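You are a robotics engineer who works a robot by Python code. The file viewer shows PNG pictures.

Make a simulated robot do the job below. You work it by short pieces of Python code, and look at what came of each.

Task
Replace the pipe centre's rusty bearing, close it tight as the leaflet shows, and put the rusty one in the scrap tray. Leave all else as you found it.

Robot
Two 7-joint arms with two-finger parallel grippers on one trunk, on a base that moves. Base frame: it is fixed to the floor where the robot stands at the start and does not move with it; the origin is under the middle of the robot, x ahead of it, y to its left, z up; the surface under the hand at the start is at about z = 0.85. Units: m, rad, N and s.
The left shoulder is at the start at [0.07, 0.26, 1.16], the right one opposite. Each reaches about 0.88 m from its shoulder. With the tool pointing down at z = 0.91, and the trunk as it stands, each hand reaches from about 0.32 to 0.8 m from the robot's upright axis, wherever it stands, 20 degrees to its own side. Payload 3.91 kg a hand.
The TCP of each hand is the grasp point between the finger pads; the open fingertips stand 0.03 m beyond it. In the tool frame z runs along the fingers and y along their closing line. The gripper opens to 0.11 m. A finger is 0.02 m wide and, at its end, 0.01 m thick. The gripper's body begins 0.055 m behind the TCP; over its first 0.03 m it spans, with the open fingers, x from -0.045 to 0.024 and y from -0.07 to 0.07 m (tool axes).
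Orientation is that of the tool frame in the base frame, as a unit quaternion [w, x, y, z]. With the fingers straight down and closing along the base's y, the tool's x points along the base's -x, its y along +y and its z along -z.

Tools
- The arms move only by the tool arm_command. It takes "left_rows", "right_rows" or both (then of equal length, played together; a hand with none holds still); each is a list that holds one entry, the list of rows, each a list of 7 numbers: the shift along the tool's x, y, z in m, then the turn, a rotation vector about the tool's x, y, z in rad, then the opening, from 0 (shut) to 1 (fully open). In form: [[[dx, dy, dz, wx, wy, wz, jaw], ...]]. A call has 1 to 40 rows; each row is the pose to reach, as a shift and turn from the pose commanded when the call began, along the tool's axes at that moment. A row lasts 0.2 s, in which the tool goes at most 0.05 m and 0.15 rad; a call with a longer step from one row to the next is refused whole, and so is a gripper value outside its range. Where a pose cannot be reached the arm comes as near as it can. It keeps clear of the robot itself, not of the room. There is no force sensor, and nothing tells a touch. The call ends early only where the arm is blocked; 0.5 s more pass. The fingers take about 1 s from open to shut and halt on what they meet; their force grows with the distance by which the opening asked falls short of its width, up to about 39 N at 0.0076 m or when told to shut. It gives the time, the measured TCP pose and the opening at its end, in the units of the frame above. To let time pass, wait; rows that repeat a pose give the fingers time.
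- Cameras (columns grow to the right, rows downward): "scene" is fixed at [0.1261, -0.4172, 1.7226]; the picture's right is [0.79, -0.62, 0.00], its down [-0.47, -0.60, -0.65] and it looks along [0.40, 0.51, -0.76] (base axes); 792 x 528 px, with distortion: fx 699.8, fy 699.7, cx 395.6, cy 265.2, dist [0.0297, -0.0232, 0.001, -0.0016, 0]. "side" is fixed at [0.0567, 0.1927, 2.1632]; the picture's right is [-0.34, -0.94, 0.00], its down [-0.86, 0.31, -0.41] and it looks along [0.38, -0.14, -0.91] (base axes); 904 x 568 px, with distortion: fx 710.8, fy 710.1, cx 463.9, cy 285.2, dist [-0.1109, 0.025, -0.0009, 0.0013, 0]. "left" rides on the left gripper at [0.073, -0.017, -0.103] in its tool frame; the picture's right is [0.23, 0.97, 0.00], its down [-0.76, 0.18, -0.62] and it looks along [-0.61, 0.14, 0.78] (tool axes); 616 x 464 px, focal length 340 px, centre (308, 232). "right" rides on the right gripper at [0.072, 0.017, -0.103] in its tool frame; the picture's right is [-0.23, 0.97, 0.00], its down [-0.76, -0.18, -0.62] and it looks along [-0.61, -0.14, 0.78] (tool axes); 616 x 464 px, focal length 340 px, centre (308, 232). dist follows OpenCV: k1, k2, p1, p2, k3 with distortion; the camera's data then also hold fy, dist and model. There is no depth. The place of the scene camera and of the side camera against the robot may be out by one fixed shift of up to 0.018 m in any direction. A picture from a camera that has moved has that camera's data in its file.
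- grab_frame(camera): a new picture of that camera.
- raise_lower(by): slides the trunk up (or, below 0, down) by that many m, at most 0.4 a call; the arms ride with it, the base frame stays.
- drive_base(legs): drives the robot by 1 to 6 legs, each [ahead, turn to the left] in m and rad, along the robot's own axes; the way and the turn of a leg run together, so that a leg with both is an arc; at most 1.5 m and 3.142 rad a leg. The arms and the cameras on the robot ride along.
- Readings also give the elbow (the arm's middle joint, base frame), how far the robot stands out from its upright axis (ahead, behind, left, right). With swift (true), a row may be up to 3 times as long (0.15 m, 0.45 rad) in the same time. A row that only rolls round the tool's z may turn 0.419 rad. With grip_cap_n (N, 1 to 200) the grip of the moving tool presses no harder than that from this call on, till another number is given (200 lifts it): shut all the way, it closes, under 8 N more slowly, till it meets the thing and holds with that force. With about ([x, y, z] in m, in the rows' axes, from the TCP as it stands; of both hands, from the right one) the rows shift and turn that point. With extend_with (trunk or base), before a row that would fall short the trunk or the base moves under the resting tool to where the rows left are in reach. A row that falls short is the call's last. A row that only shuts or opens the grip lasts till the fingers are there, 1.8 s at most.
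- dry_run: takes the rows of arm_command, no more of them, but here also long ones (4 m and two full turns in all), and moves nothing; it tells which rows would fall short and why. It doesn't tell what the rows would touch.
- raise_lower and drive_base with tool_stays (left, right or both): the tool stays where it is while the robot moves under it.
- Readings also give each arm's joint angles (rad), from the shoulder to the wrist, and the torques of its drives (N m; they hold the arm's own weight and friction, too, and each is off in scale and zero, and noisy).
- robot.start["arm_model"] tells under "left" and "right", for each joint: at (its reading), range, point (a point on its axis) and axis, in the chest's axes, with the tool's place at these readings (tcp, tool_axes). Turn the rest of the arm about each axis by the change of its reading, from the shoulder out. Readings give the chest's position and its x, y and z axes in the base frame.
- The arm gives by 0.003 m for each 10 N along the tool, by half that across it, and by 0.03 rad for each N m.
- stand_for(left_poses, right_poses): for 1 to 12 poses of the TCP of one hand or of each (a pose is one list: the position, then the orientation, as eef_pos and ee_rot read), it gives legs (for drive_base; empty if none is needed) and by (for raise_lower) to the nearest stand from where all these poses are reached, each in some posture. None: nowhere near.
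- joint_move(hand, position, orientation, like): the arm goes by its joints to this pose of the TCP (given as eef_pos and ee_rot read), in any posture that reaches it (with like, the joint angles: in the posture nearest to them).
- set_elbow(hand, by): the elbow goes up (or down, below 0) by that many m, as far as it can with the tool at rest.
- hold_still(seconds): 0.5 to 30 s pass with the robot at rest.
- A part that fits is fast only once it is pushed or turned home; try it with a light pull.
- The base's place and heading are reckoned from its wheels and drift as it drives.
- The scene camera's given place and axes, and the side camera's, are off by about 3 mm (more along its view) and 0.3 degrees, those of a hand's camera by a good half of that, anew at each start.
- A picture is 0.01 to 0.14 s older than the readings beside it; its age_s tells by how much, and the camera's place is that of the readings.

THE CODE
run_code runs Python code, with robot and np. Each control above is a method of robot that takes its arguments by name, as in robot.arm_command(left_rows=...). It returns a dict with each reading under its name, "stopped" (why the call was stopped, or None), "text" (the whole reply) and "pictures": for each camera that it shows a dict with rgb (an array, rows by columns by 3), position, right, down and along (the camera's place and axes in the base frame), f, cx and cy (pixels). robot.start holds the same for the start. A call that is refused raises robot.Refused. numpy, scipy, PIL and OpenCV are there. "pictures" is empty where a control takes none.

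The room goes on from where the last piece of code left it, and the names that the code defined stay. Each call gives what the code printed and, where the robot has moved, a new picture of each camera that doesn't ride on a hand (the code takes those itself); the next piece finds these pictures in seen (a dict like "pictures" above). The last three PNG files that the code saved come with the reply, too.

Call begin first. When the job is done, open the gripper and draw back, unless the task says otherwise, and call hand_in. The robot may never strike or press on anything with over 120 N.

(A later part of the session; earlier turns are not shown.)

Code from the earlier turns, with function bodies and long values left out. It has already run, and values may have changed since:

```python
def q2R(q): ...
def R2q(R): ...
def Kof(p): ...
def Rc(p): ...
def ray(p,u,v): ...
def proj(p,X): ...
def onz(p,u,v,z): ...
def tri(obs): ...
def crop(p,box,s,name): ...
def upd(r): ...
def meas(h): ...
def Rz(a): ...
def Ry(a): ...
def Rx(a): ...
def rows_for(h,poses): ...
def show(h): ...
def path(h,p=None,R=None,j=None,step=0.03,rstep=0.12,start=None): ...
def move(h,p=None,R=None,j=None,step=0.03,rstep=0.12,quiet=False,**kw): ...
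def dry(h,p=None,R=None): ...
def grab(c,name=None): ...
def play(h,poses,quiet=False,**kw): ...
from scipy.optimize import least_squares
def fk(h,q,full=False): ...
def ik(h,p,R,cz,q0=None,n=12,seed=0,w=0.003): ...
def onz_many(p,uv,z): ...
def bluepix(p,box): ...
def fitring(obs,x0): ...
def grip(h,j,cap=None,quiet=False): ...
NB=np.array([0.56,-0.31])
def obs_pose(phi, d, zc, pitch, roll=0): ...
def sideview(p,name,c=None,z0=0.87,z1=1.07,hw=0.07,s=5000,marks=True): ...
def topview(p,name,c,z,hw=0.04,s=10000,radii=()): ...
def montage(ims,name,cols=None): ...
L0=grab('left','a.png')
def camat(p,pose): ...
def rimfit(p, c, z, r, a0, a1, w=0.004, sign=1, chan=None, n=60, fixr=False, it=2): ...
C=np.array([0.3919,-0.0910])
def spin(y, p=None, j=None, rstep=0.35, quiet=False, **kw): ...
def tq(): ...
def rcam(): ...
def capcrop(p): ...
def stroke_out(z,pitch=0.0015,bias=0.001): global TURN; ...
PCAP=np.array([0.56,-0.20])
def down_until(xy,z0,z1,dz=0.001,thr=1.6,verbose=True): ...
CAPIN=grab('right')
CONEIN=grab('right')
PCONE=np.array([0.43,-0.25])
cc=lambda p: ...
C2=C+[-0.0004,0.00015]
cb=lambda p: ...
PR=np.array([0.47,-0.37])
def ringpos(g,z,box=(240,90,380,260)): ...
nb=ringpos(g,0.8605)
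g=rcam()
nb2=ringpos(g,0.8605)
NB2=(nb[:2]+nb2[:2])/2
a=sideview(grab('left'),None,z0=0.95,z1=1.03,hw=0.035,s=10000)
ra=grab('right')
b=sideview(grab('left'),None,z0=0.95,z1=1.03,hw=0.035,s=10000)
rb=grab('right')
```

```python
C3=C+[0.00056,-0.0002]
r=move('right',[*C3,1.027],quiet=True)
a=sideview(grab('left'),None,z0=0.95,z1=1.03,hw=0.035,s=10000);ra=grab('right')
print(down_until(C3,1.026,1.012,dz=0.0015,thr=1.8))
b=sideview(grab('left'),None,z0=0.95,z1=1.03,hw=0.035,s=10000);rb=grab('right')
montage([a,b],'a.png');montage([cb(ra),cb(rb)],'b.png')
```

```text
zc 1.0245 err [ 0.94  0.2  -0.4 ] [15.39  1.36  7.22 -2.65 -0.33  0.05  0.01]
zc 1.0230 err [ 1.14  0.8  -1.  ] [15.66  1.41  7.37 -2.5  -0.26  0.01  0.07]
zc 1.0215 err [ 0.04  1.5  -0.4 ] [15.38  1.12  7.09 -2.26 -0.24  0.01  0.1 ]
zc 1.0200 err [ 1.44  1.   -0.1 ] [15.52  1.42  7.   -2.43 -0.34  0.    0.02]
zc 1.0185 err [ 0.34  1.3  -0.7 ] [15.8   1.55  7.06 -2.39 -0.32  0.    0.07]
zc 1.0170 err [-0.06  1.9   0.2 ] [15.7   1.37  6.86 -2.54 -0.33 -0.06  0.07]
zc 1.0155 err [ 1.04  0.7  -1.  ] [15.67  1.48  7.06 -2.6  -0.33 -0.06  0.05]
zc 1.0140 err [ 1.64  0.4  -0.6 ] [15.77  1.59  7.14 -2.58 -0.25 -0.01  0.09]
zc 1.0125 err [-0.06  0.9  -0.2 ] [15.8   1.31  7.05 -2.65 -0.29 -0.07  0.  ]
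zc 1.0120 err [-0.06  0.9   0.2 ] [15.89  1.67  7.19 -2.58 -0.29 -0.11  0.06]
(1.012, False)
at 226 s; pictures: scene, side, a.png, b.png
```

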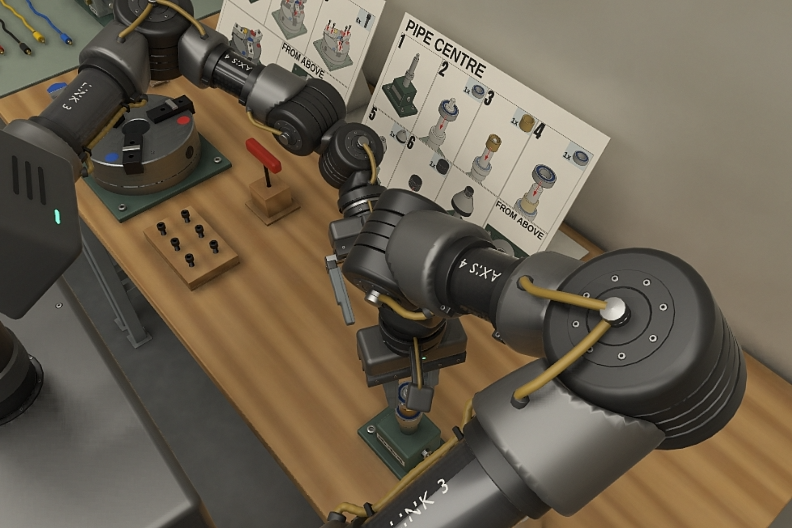

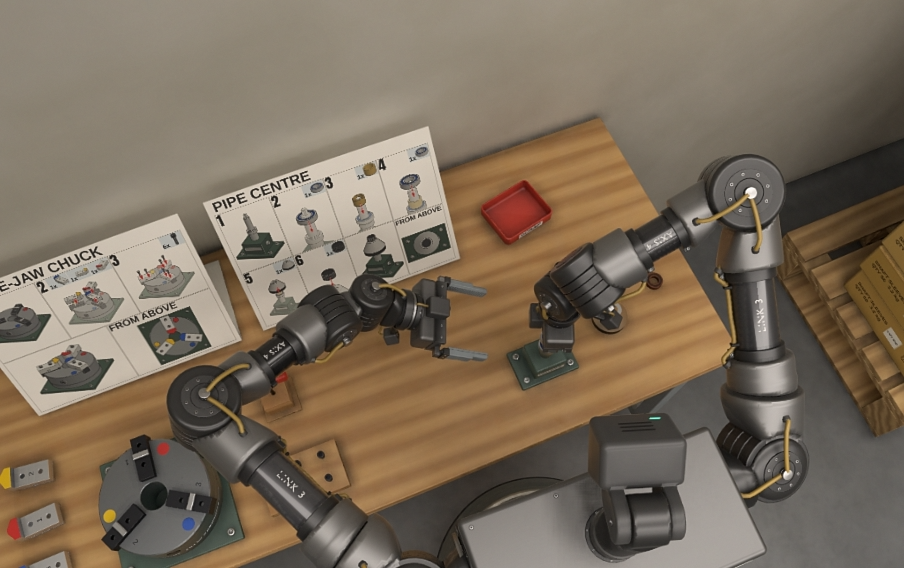

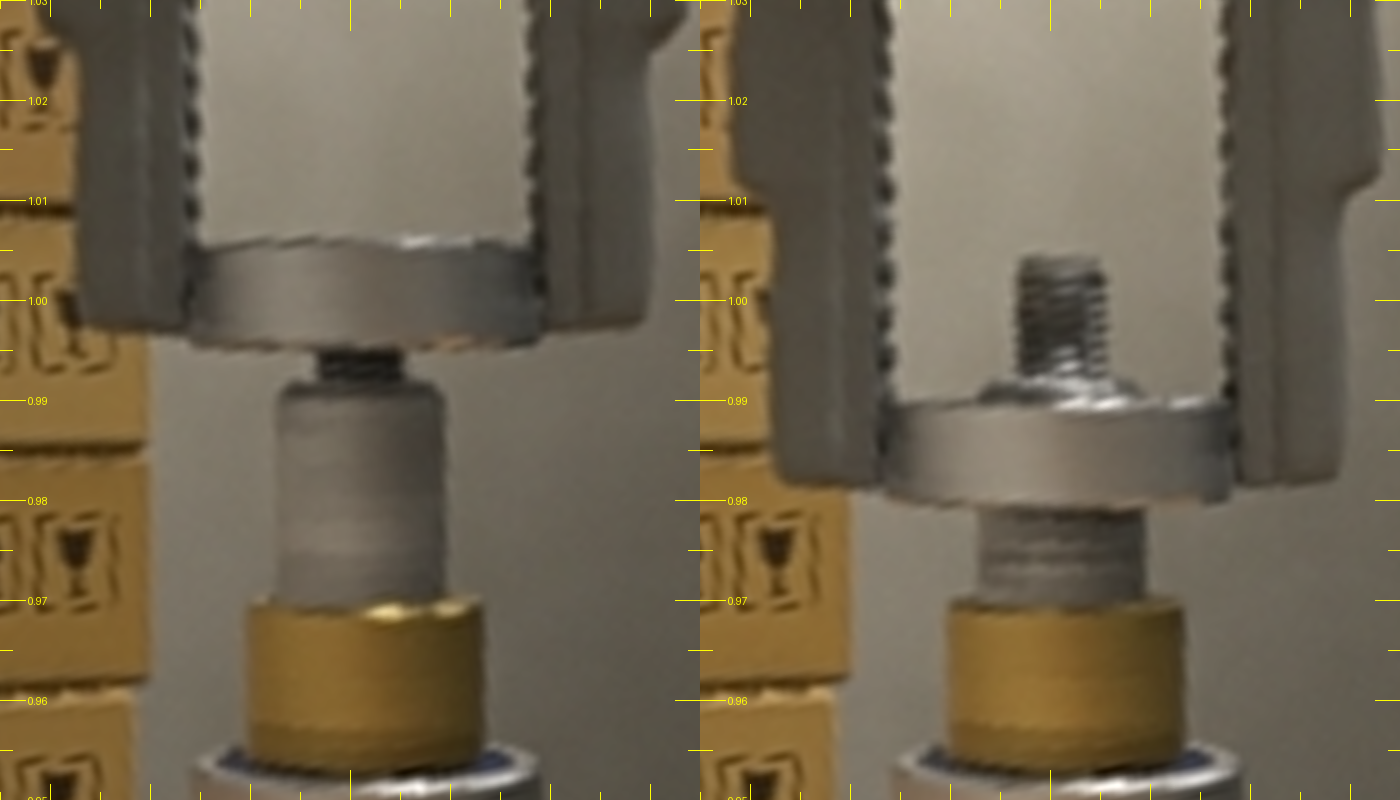

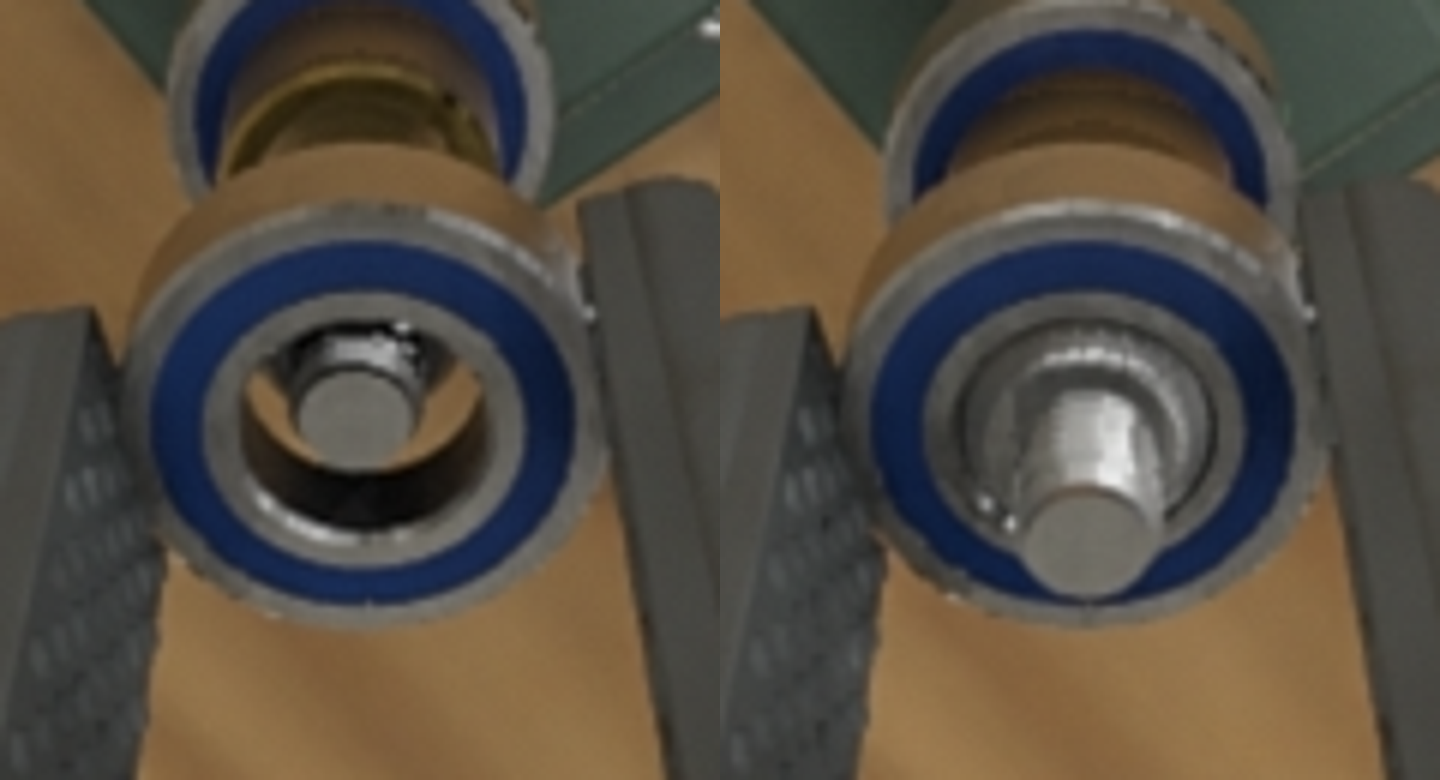

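```python
C4=C+[0.0002,-0.0001]
print(down_until(C4,1.007,0.9985,dz=0.001,thr=2.6))
a=sideview(grab('left'),None,z0=0.93,z1=1.03,hw=0.04,s=8000)
r=move('right',[*C4,1.001],quiet=True)
r=grip('right',0.55)
r=move('right',[*C4,1.06],step=0.015)
b=sideview(grab('left'),None,z0=0.93,z1=1.03,hw=0.04,s=8000)
montage([a,b],'a.png');crop(grab('right'),(226,60,386,220),6,'b.png')
```

```text
zc 1.0060 err [1.4 0.8 0. ] [15.95  1.53  7.31 -2.37 -0.21 -0.02 -0.05]
zc 1.0050 err [ 0.7  1.  -1. ] [15.83  1.13  8.03 -1.78 -0.01 -0.09  0.08]
zc 1.0040 err [ 1.   0.8 -0.4] [15.89  1.62  7.66 -2.31 -0.15 -0.05  0.11]
zc 1.0030 err [1.  0.8 0.5] [16.27  1.13  7.53 -2.17 -0.18  0.08  0.05]
zc 1.0020 err [ 1.8  0.9 -0.4] [16.3   1.31  7.46 -2.37 -0.18  0.09  0.05]
zc 1.0010 err [1.8 0.9 0.6] [14.9   0.68  6.6  -1.82 -0.19 -0.14 -0.01]
zc 1.0000 err [1.8 0.9 1.6] [13.9   0.39  6.7  -1.94 -0.11 -0.1  -0.02]
zc 0.9990 err [1.7 0.9 2.6] [12.8  -0.18  6.16 -1.64 -0.01 -0.12  0.06]
(0.9990000000000007, True)
right t 231.4 pos [ 0.3933 -0.0897  1.0002] err [ 1.2  1.4 -0.8] roterr [-0.0017 -0.0011 -0.0018] w 0.0604 q [ 2.133  0.22  -1.881  2.203 -1.103  0.339  2.346] stop None
right t 232.7 pos [ 0.3919 -0.0893  1.0594] err [-0.2  1.8 -0.6] roterr [ 0.0011 -0.0017 -0.0018] w 0.0604 q [ 2.253  0.25  -1.826  2.169 -1.122  0.501  2.316] stop None
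at 233 s; pictures: scene, side, a.png, b.png
```

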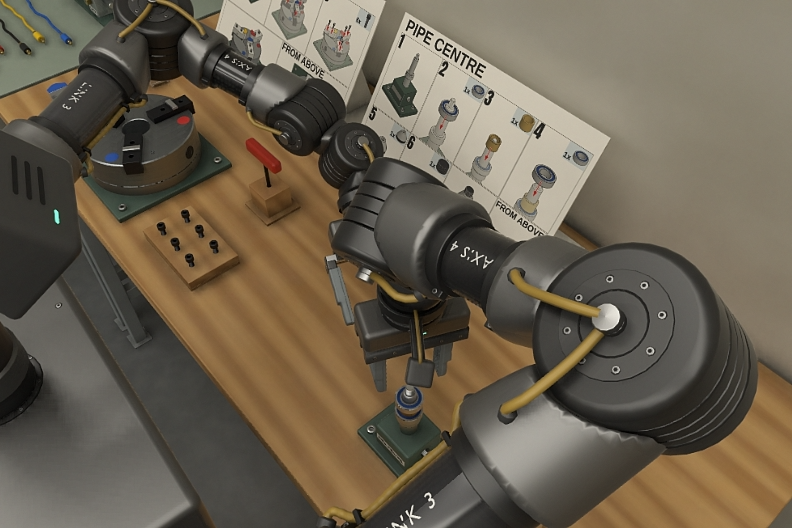

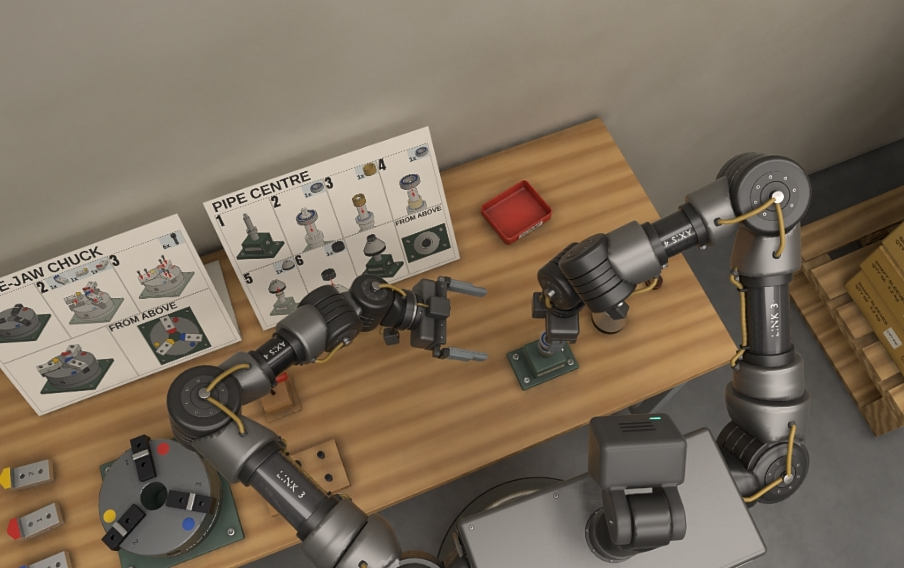

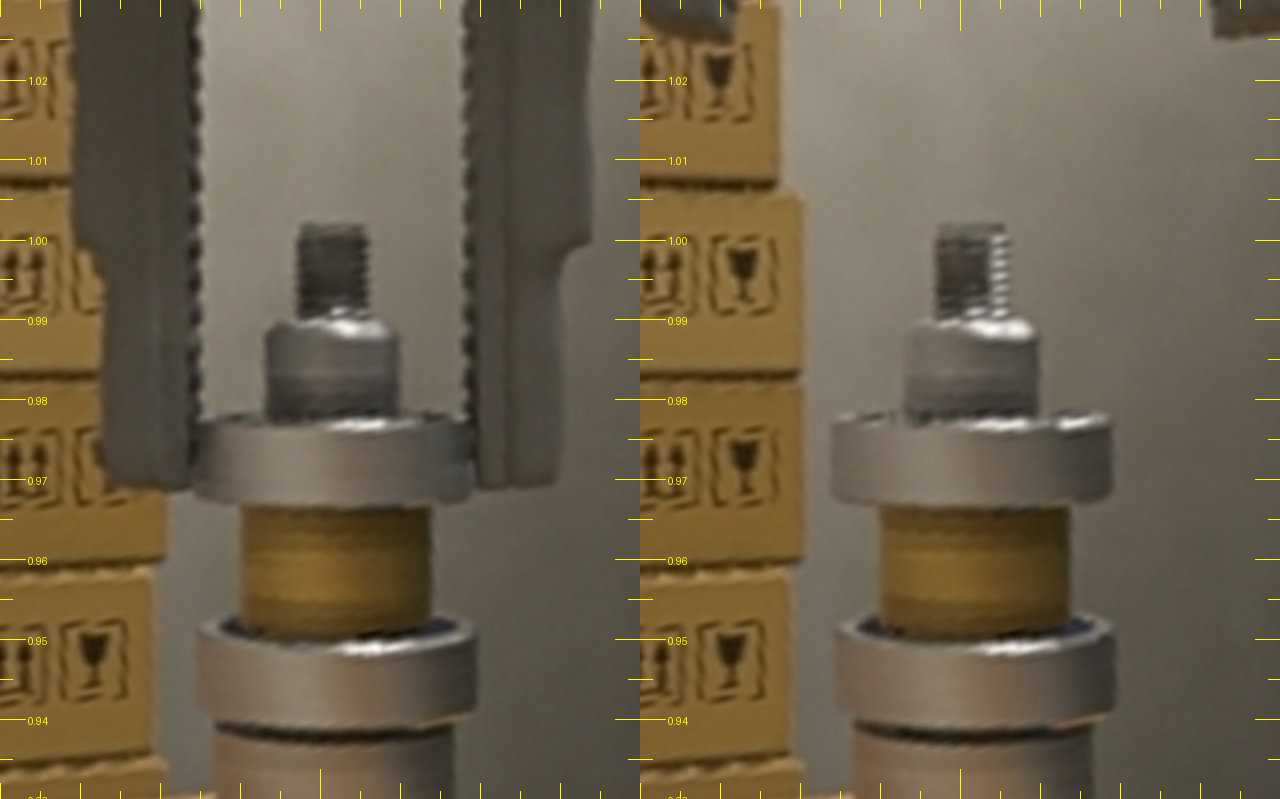

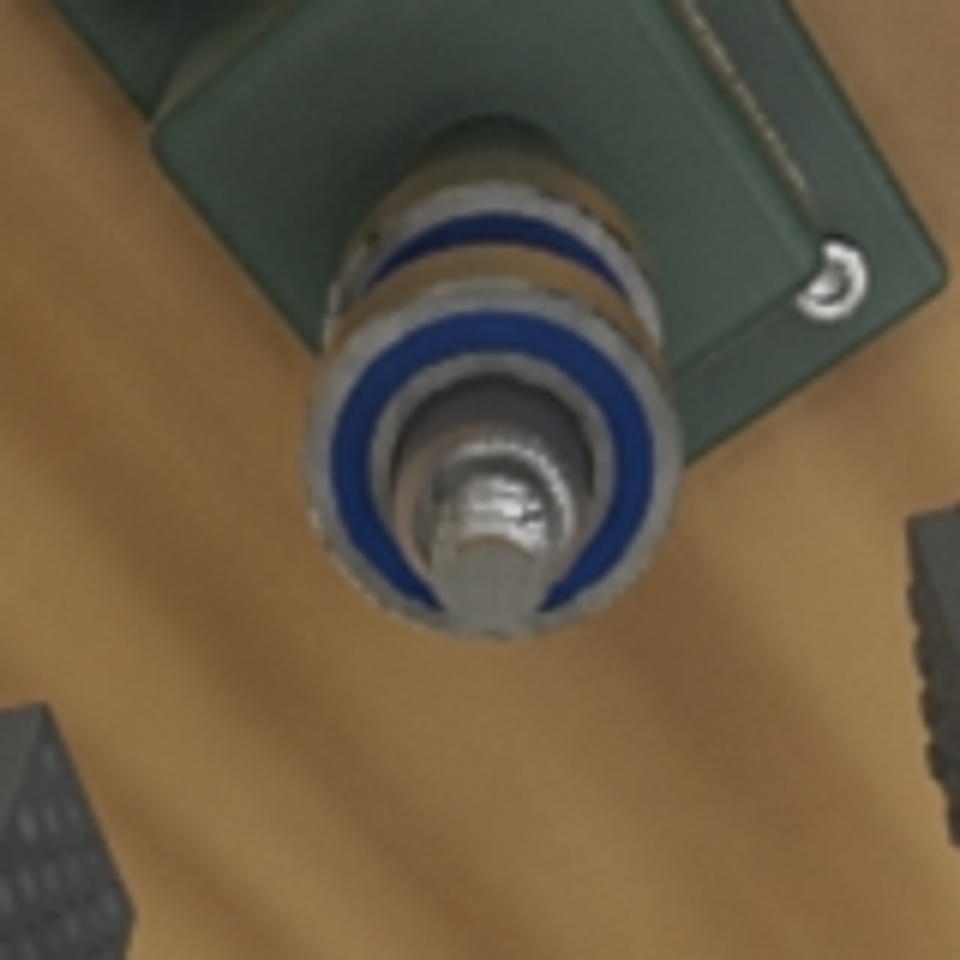

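```python
def lcam():
    q=dict(L0);q['rgb']=grab('left')['rgb'];return q
r=move('right',[*PCONE,1.06],j=0.85);r=move('right',[*PCONE,0.93]);r=move('right',[*PCONE,0.8822],step=0.01)
g0=grab('right')
r=grip('right',0,cap=200);g1=grab('right')
r=move('right',[*PCONE,0.91],step=0.007);g2=grab('right')
montage([cc(CONEIN),cc(g0),cc(g1),cc(g2)],'b.png',2)
```

```text
right t 234.5 pos [ 0.431  -0.2501  1.0612] err [ 1.  -0.1  1.2] roterr [ 0.0017  0.0011 -0.0018] w 0.0931 q [ 2.32   0.627 -2.023  2.175 -1.244  0.497  1.861] stop None
right t 235.9 pos [ 0.4314 -0.2476  0.9292] err [ 1.4  2.4 -0.8] roterr [-0.0011  0.0017 -0.0018] w 0.0931 q [ 2.021  0.611 -2.107  2.215 -1.145  0.14   1.902] stop None
right t 237.2 pos [ 0.432  -0.2483  0.8809] err [ 2.   1.7 -1.3] roterr [-0.0017 -0.0011 -0.0018] w 0.0931 q [ 1.915  0.593 -2.154  2.182 -1.098  0.023  1.876] stop None
right t 238.8 pos [ 0.4322 -0.2484  0.8811] err [ 2.2  1.6 -1.1] roterr [-0.0011  0.0017 -0.0018] w 0.0692 q [ 1.915  0.595 -2.152  2.182 -1.1    0.023  1.878] stop None
right t 240.3 pos [ 0.4317 -0.2499  0.9101] err [1.7 0.1 0.1] roterr [-0.0006  0.0044 -0.0018] w 0.0692 q [ 1.976  0.606 -2.122  2.204 -1.131  0.089  1.894] stop None
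at 240 s; pictures: scene, side, b.png
```

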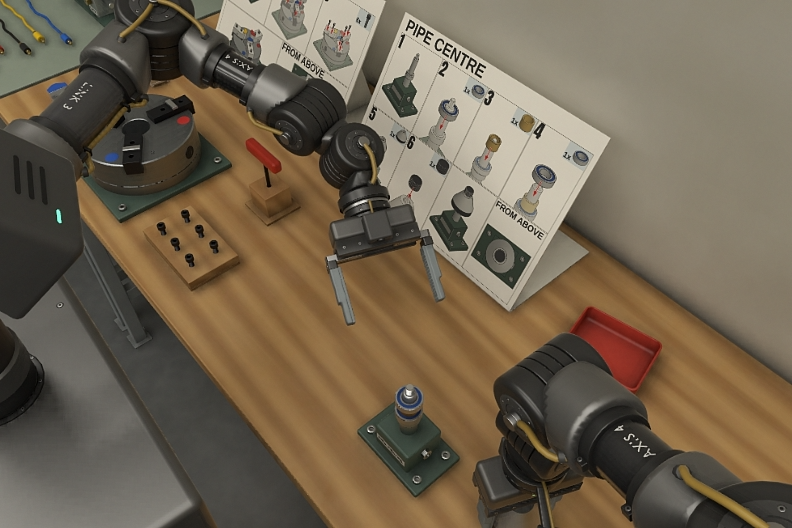

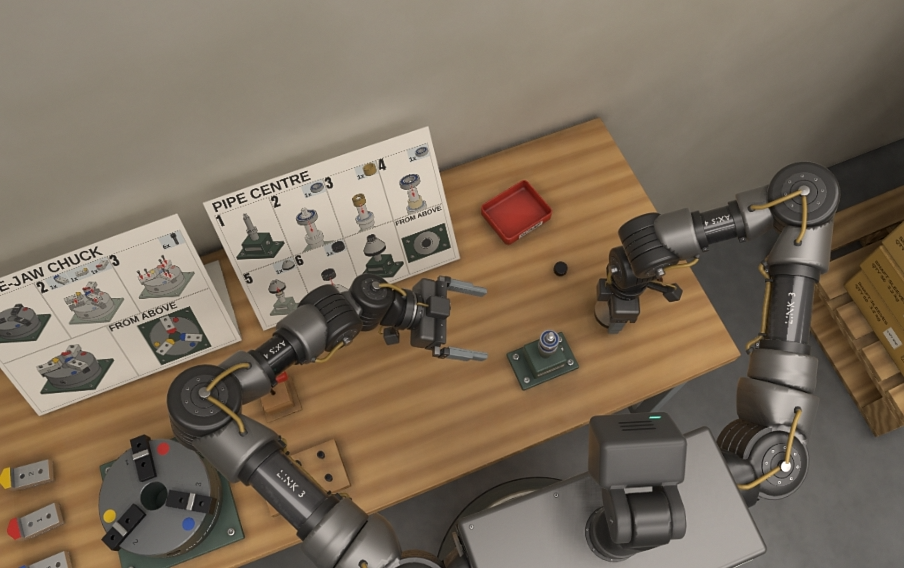

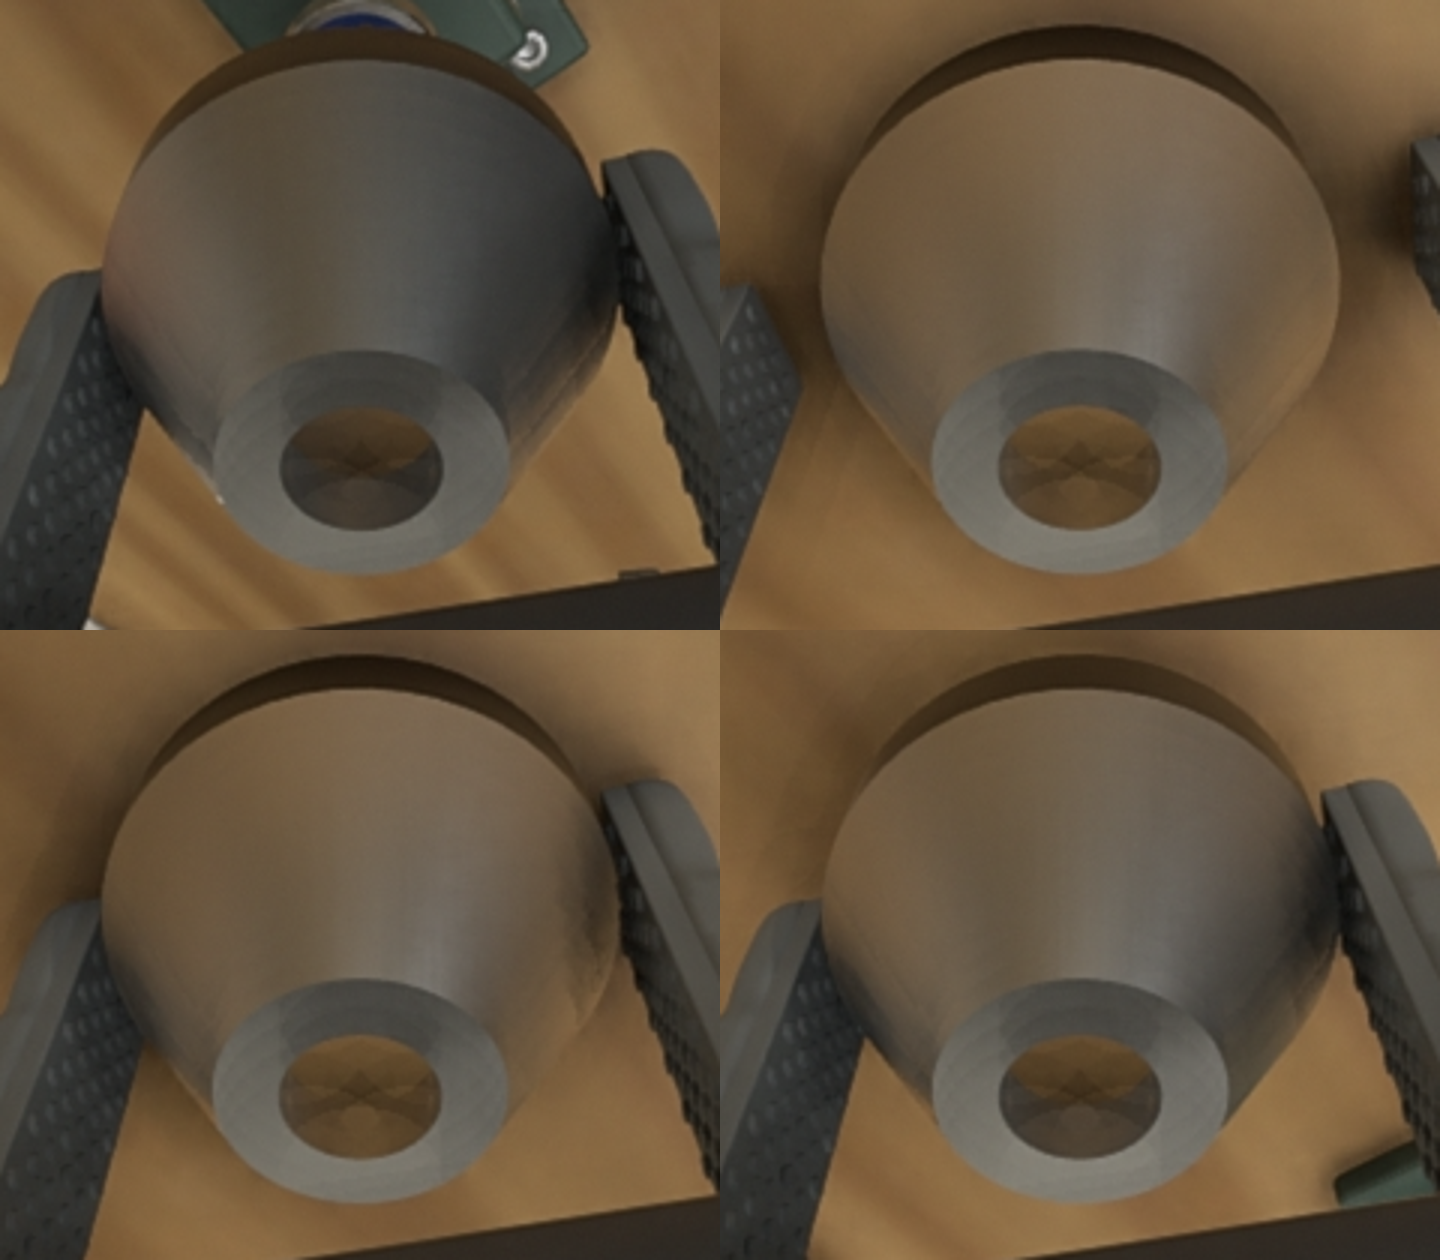

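```python
r=move('right',[*PCONE,1.065],step=0.025);r=move('right',[*C4,1.065],step=0.02)
a=sideview(lcam(),None,z0=0.94,z1=1.05,hw=0.045,s=8000)
r=move('right',[*C4,1.03],step=0.006);r=move('right',[*C4,1.017],step=0.003);print(tq())
b=sideview(lcam(),None,z0=0.94,z1=1.05,hw=0.045,s=8000)
montage([a,b],'a.png');cc(grab('right')).save('b.png')
```

```text
right t 242.2 pos [ 0.4321 -0.2484  1.0654] err [2.1 1.6 0.4] roterr [-0.0023  0.0033 -0.0018] w 0.0692 q [ 2.316  0.627 -2.     2.169 -1.265  0.508  1.861] stop None
right t 244.5 pos [ 0.3937 -0.0892  1.0642] err [ 1.6  1.9 -0.8] roterr [-0.0011  0.0017 -0.0018] w 0.0692 q [ 2.262  0.25  -1.813  2.159 -1.133  0.52   2.313] stop None
right t 246.0 pos [ 0.3929 -0.0897  1.0291] err [ 0.8  1.4 -0.9] roterr [-0.0011  0.0017 -0.0018] w 0.0692 q [ 2.192  0.234 -1.848  2.19  -1.114  0.421  2.337] stop None
right t 247.3 pos [ 0.3944 -0.0901  1.0168] err [ 2.3  1.  -0.2] roterr [-0.0011  0.0017 -0.0018] w 0.0692 q [ 2.164  0.227 -1.861  2.196 -1.11   0.384  2.344] stop None
[18.    2.29  8.6  -3.21 -0.22  0.06  0.04]
at 247 s; pictures: scene, side, a.png, b.png
```

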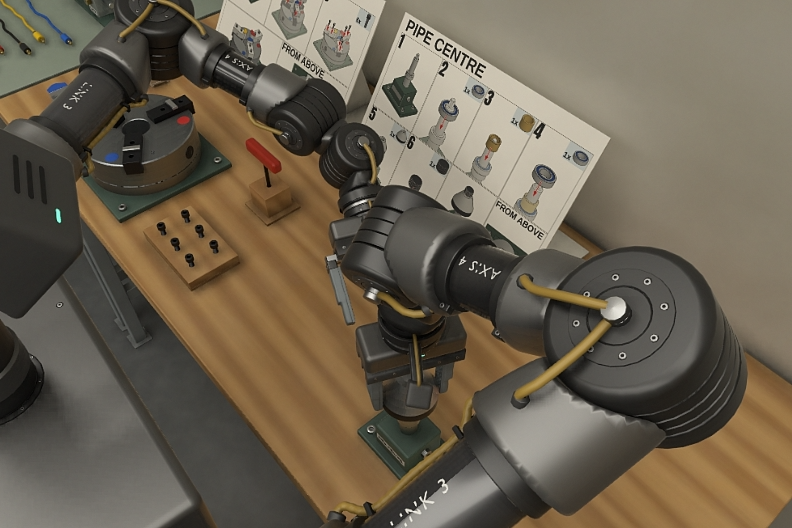

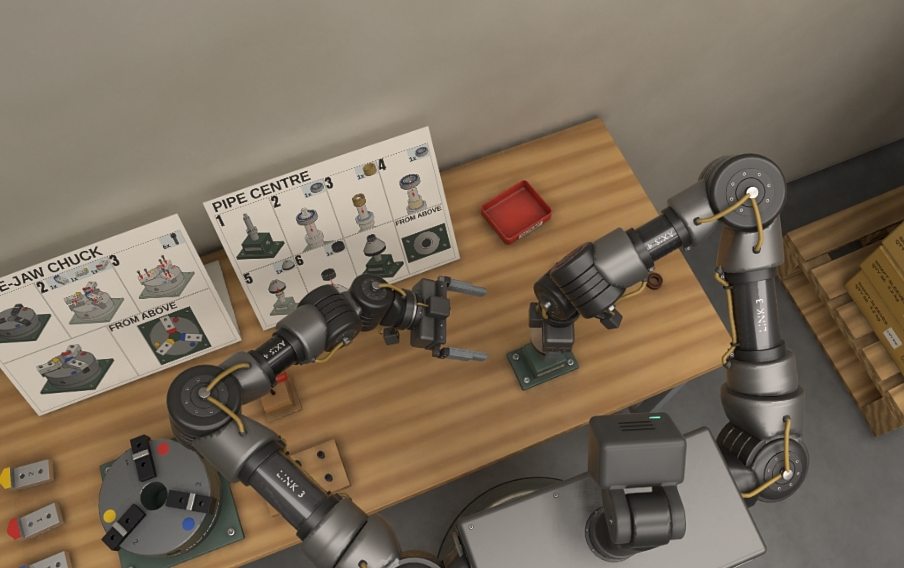

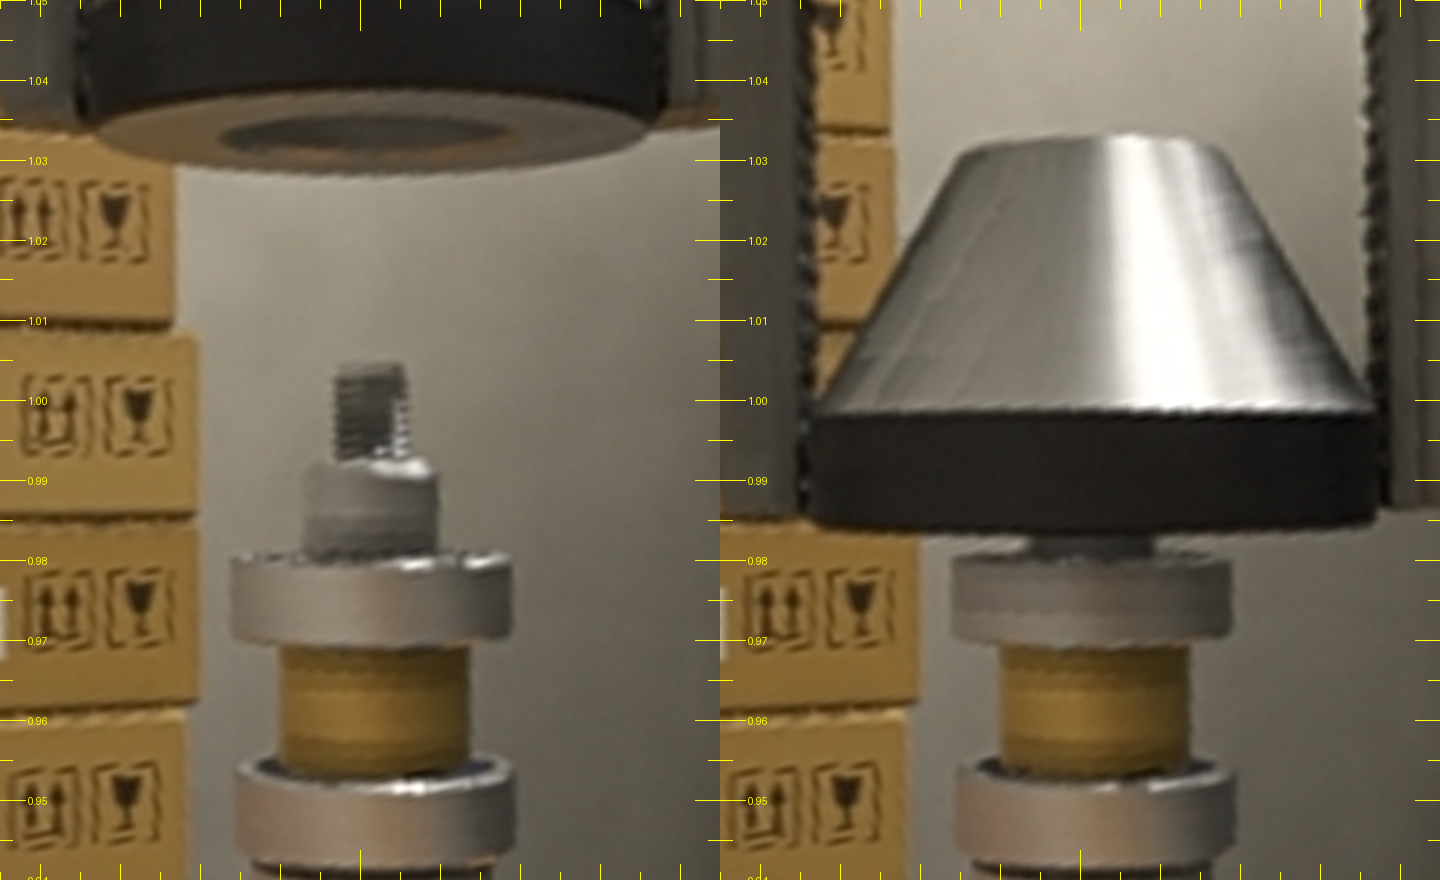

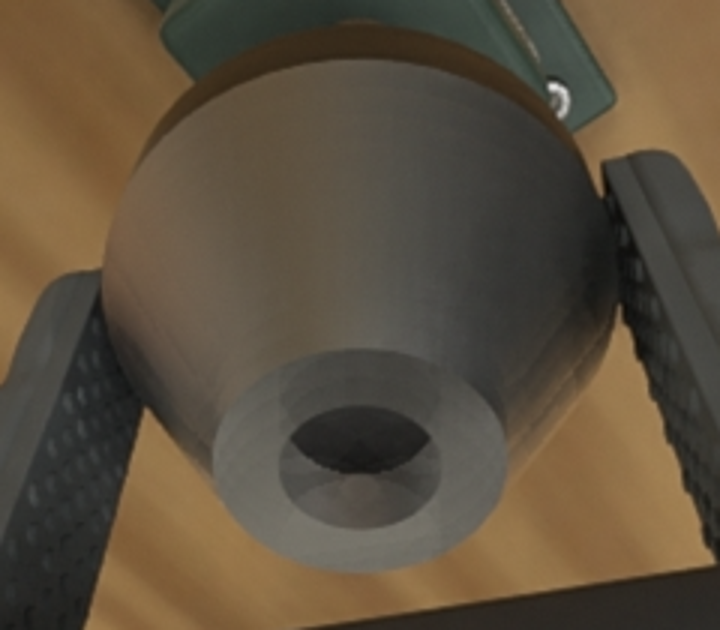

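```python
zz,hit=down_until(C4,1.016,0.982,dz=0.002,thr=2.2)
print(zz,hit)
sideview(lcam(),'a.png',z0=0.92,z1=1.04,hw=0.05,s=8000);cc(grab('right')).save('b.png')
```

```text
zc 1.0140 err [ 0.2  1.  -1.1] [17.58  1.88  8.45 -2.81 -0.23  0.02  0.05]
zc 1.0120 err [ 2.3  1.9 -1.2] [18.02  2.19  8.76 -2.99 -0.2   0.05  0.08]
zc 1.0100 err [ 1.7  1.5 -0.8] [17.12  2.72  8.31 -3.06 -0.3   0.1  -0.01]
zc 1.0080 err [ 1.   2.9 -0.7] [17.65  1.96  8.94 -2.62 -0.22  0.01  0.06]
zc 1.0060 err [ 2.2  3.3 -1. ] [17.75  2.07  8.99 -2.27 -0.23  0.06  0.07]
zc 1.0040 err [1.6 1.6 0.5] [17.48  2.75  8.64 -2.89 -0.18  0.05  0.08]
zc 1.0020 err [ 1.2  2.4 -1.1] [17.29  1.71  8.58 -3.07 -0.26  0.06  0.06]
zc 1.0000 err [ 1.2  1.2 -1. ] [17.46  1.62  8.47 -3.05 -0.27  0.08  0.03]
zc 0.9980 err [ 0.2  2.3 -0.2] [17.44  2.37  8.53 -2.78 -0.28 -0.02  0.  ]
zc 0.9960 err [-0.9  2.1 -1.2] [17.28  2.6   8.62 -2.63 -0.28  0.07  0.06]
zc 0.9940 err [ 1.   1.8 -0.7] [17.76  2.03  8.59 -2.43 -0.2  -0.01  0.09]
zc 0.9920 err [1.4 0.8 0.2] [17.57  1.98  8.46 -2.72 -0.22  0.06  0.13]
zc 0.9900 err [ 1.8  0.3 -0.6] [17.59  1.68  8.57 -2.7  -0.23  0.    0.08]
zc 0.9880 err [2.2 1.5 0. ] [18.03  2.29  8.93 -2.8  -0.26  0.    0.12]
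zc 0.9860 err [2.1 1.8 0.1] [18.41  1.96  8.95 -2.2  -0.22  0.09  0.13]
zc 0.9840 err [ 1.5  1.  -0.5] [18.22  1.8   8.61 -2.31 -0.26  0.07  0.  ]
zc 0.9820 err [ 2.4  1.7 -0.9] [17.93  2.88  8.7  -2.77 -0.33  0.1   0.02]
0.982 False
at 258 s; pictures: scene, side, a.png, b.png
```

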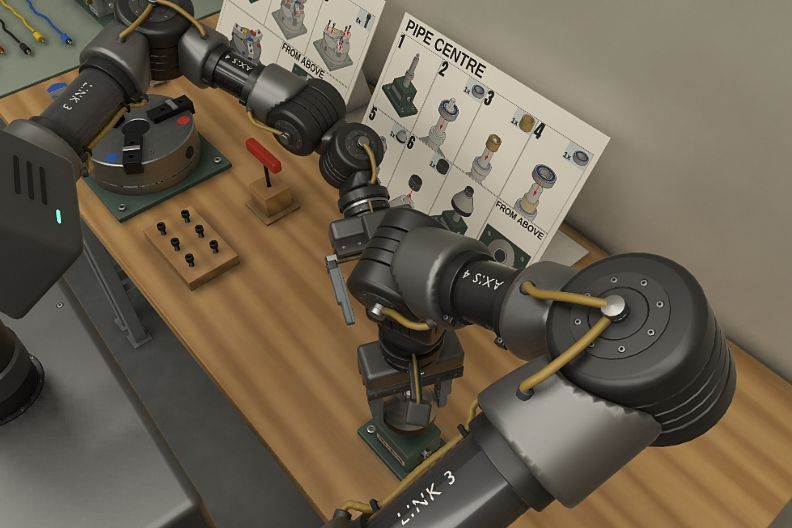

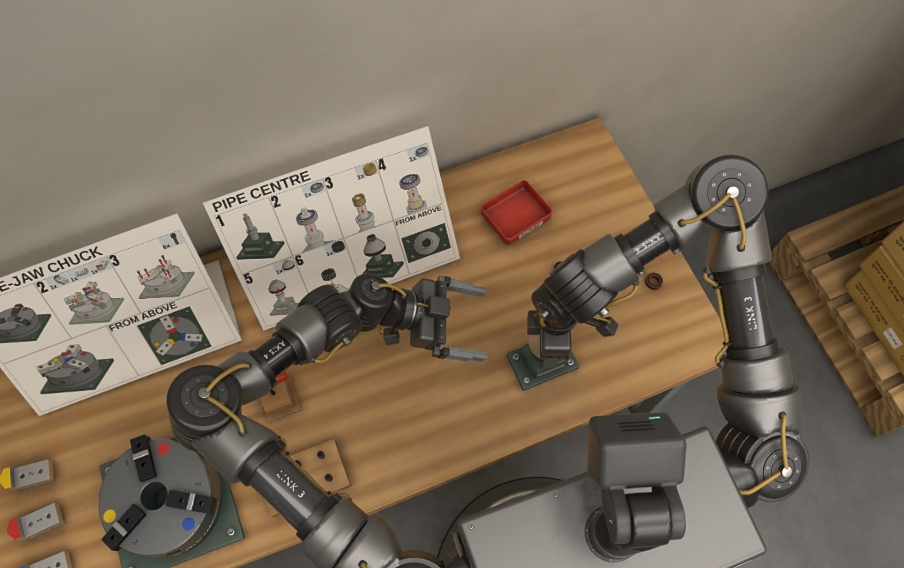

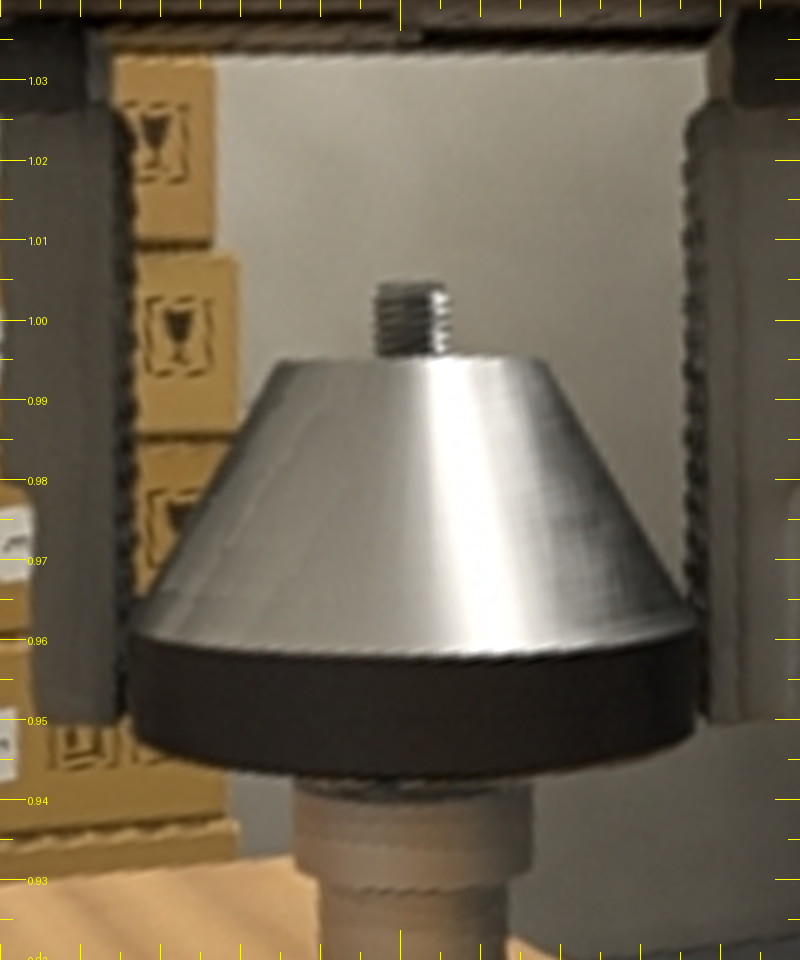

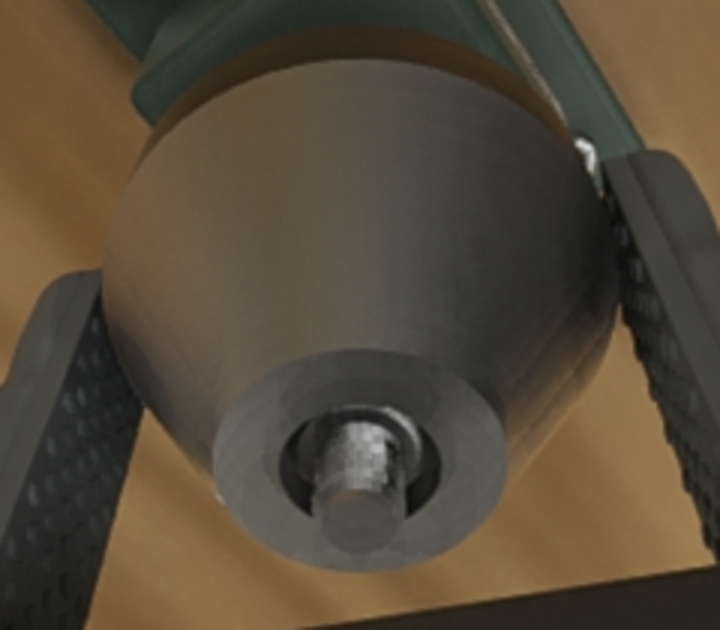

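```python
zz,hit=down_until(C4,0.981,0.974,dz=0.001,thr=3.5)
print(zz,hit)
r=move('right',[*C4,0.977],quiet=True);r=grip('right',0.85)
r=move('right',[*C4,1.06],step=0.015)
montage([sideview(L0,None,z0=0.92,z1=1.02,hw=0.045,s=8000),sideview(lcam(),None,z0=0.92,z1=1.02,hw=0.045,s=8000)],'a.png')
r=move('right',[*PCAP,1.06],j=0.42);r=spin(1.0,rstep=0.14)
r=move('right',[*PCAP,0.92]);r=move('right',[*PCAP,0.8822],step=0.01)
g0=grab('right');montage([capcrop(CAPIN),capcrop(g0)],'b.png')
```

```text
zc 0.9800 err [ 1.2  2.7 -0.5] [17.99  2.91  8.53 -2.63 -0.3   0.08  0.01]
zc 0.9790 err [ 1.5  2.1 -0.3] [18.11  2.14  8.49 -2.41 -0.22  0.01  0.09]
zc 0.9780 err [ 1.2  1.7 -0.4] [17.91  2.79  8.5  -2.43 -0.29  0.02  0.  ]
zc 0.9770 err [1.2 1.8 0.4] [16.94  1.32  8.57 -2.1  -0.01  0.12  0.04]
zc 0.9760 err [1.  2.  1.4] [15.45  2.23  7.42 -2.05 -0.19 -0.15  0.04]
zc 0.9750 err [1.  2.  2.4] [14.67  1.31  6.99 -1.66 -0.17 -0.13  0.  ]
zc 0.9740 err [1.  2.  3.4] [14.09  0.67  6.34 -1.63 -0.15 -0.13 -0.01]
0.974 True
right t 262.8 pos [ 0.3932 -0.0885  0.9765] err [ 1.1  2.6 -0.5] roterr [-0.0011  0.0017 -0.0018] w 0.0931 q [ 2.08   0.206 -1.906  2.206 -1.098  0.276  2.349] stop None
right t 264.5 pos [ 0.3924 -0.0886  1.0598] err [ 0.3  2.5 -0.2] roterr [-0.0011  0.0017 -0.0018] w 0.0931 q [ 2.253  0.248 -1.819  2.162 -1.129  0.508  2.314] stop None
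right t 266.3 pos [ 0.5615 -0.1991  1.0606] err [1.5 0.9 0.6] roterr [-0.0056  0.001   0.001 ] w 0.0462 q [ 2.206  0.323 -2.149  1.585 -1.22   0.59   1.557] stop None
right t 267.2 pos [ 0.5604 -0.1989  1.0612] err [0.4 1.1 1.2] roterr [ 0.0029 -0.0053 -0.0011] w 0.0462 q [ 2.199  0.333 -2.128  1.592 -1.232  0.579  1.759] stop None
right t 268.6 pos [ 0.5616 -0.1985  0.92  ] err [1.6 1.5 0. ] roterr [-0.     -0.     -0.0011] w 0.0462 q [ 1.943  0.349 -2.164  1.641 -1.087  0.316  1.829] stop None
right t 269.9 pos [ 0.562  -0.1984  0.8814] err [ 2.   1.6 -0.8] roterr [-0.0018 -0.001   0.0016] w 0.0462 q [ 1.881  0.337 -2.199  1.621 -1.035  0.265  1.831] stop None
at 270 s; pictures: scene, side, a.png, b.png
```

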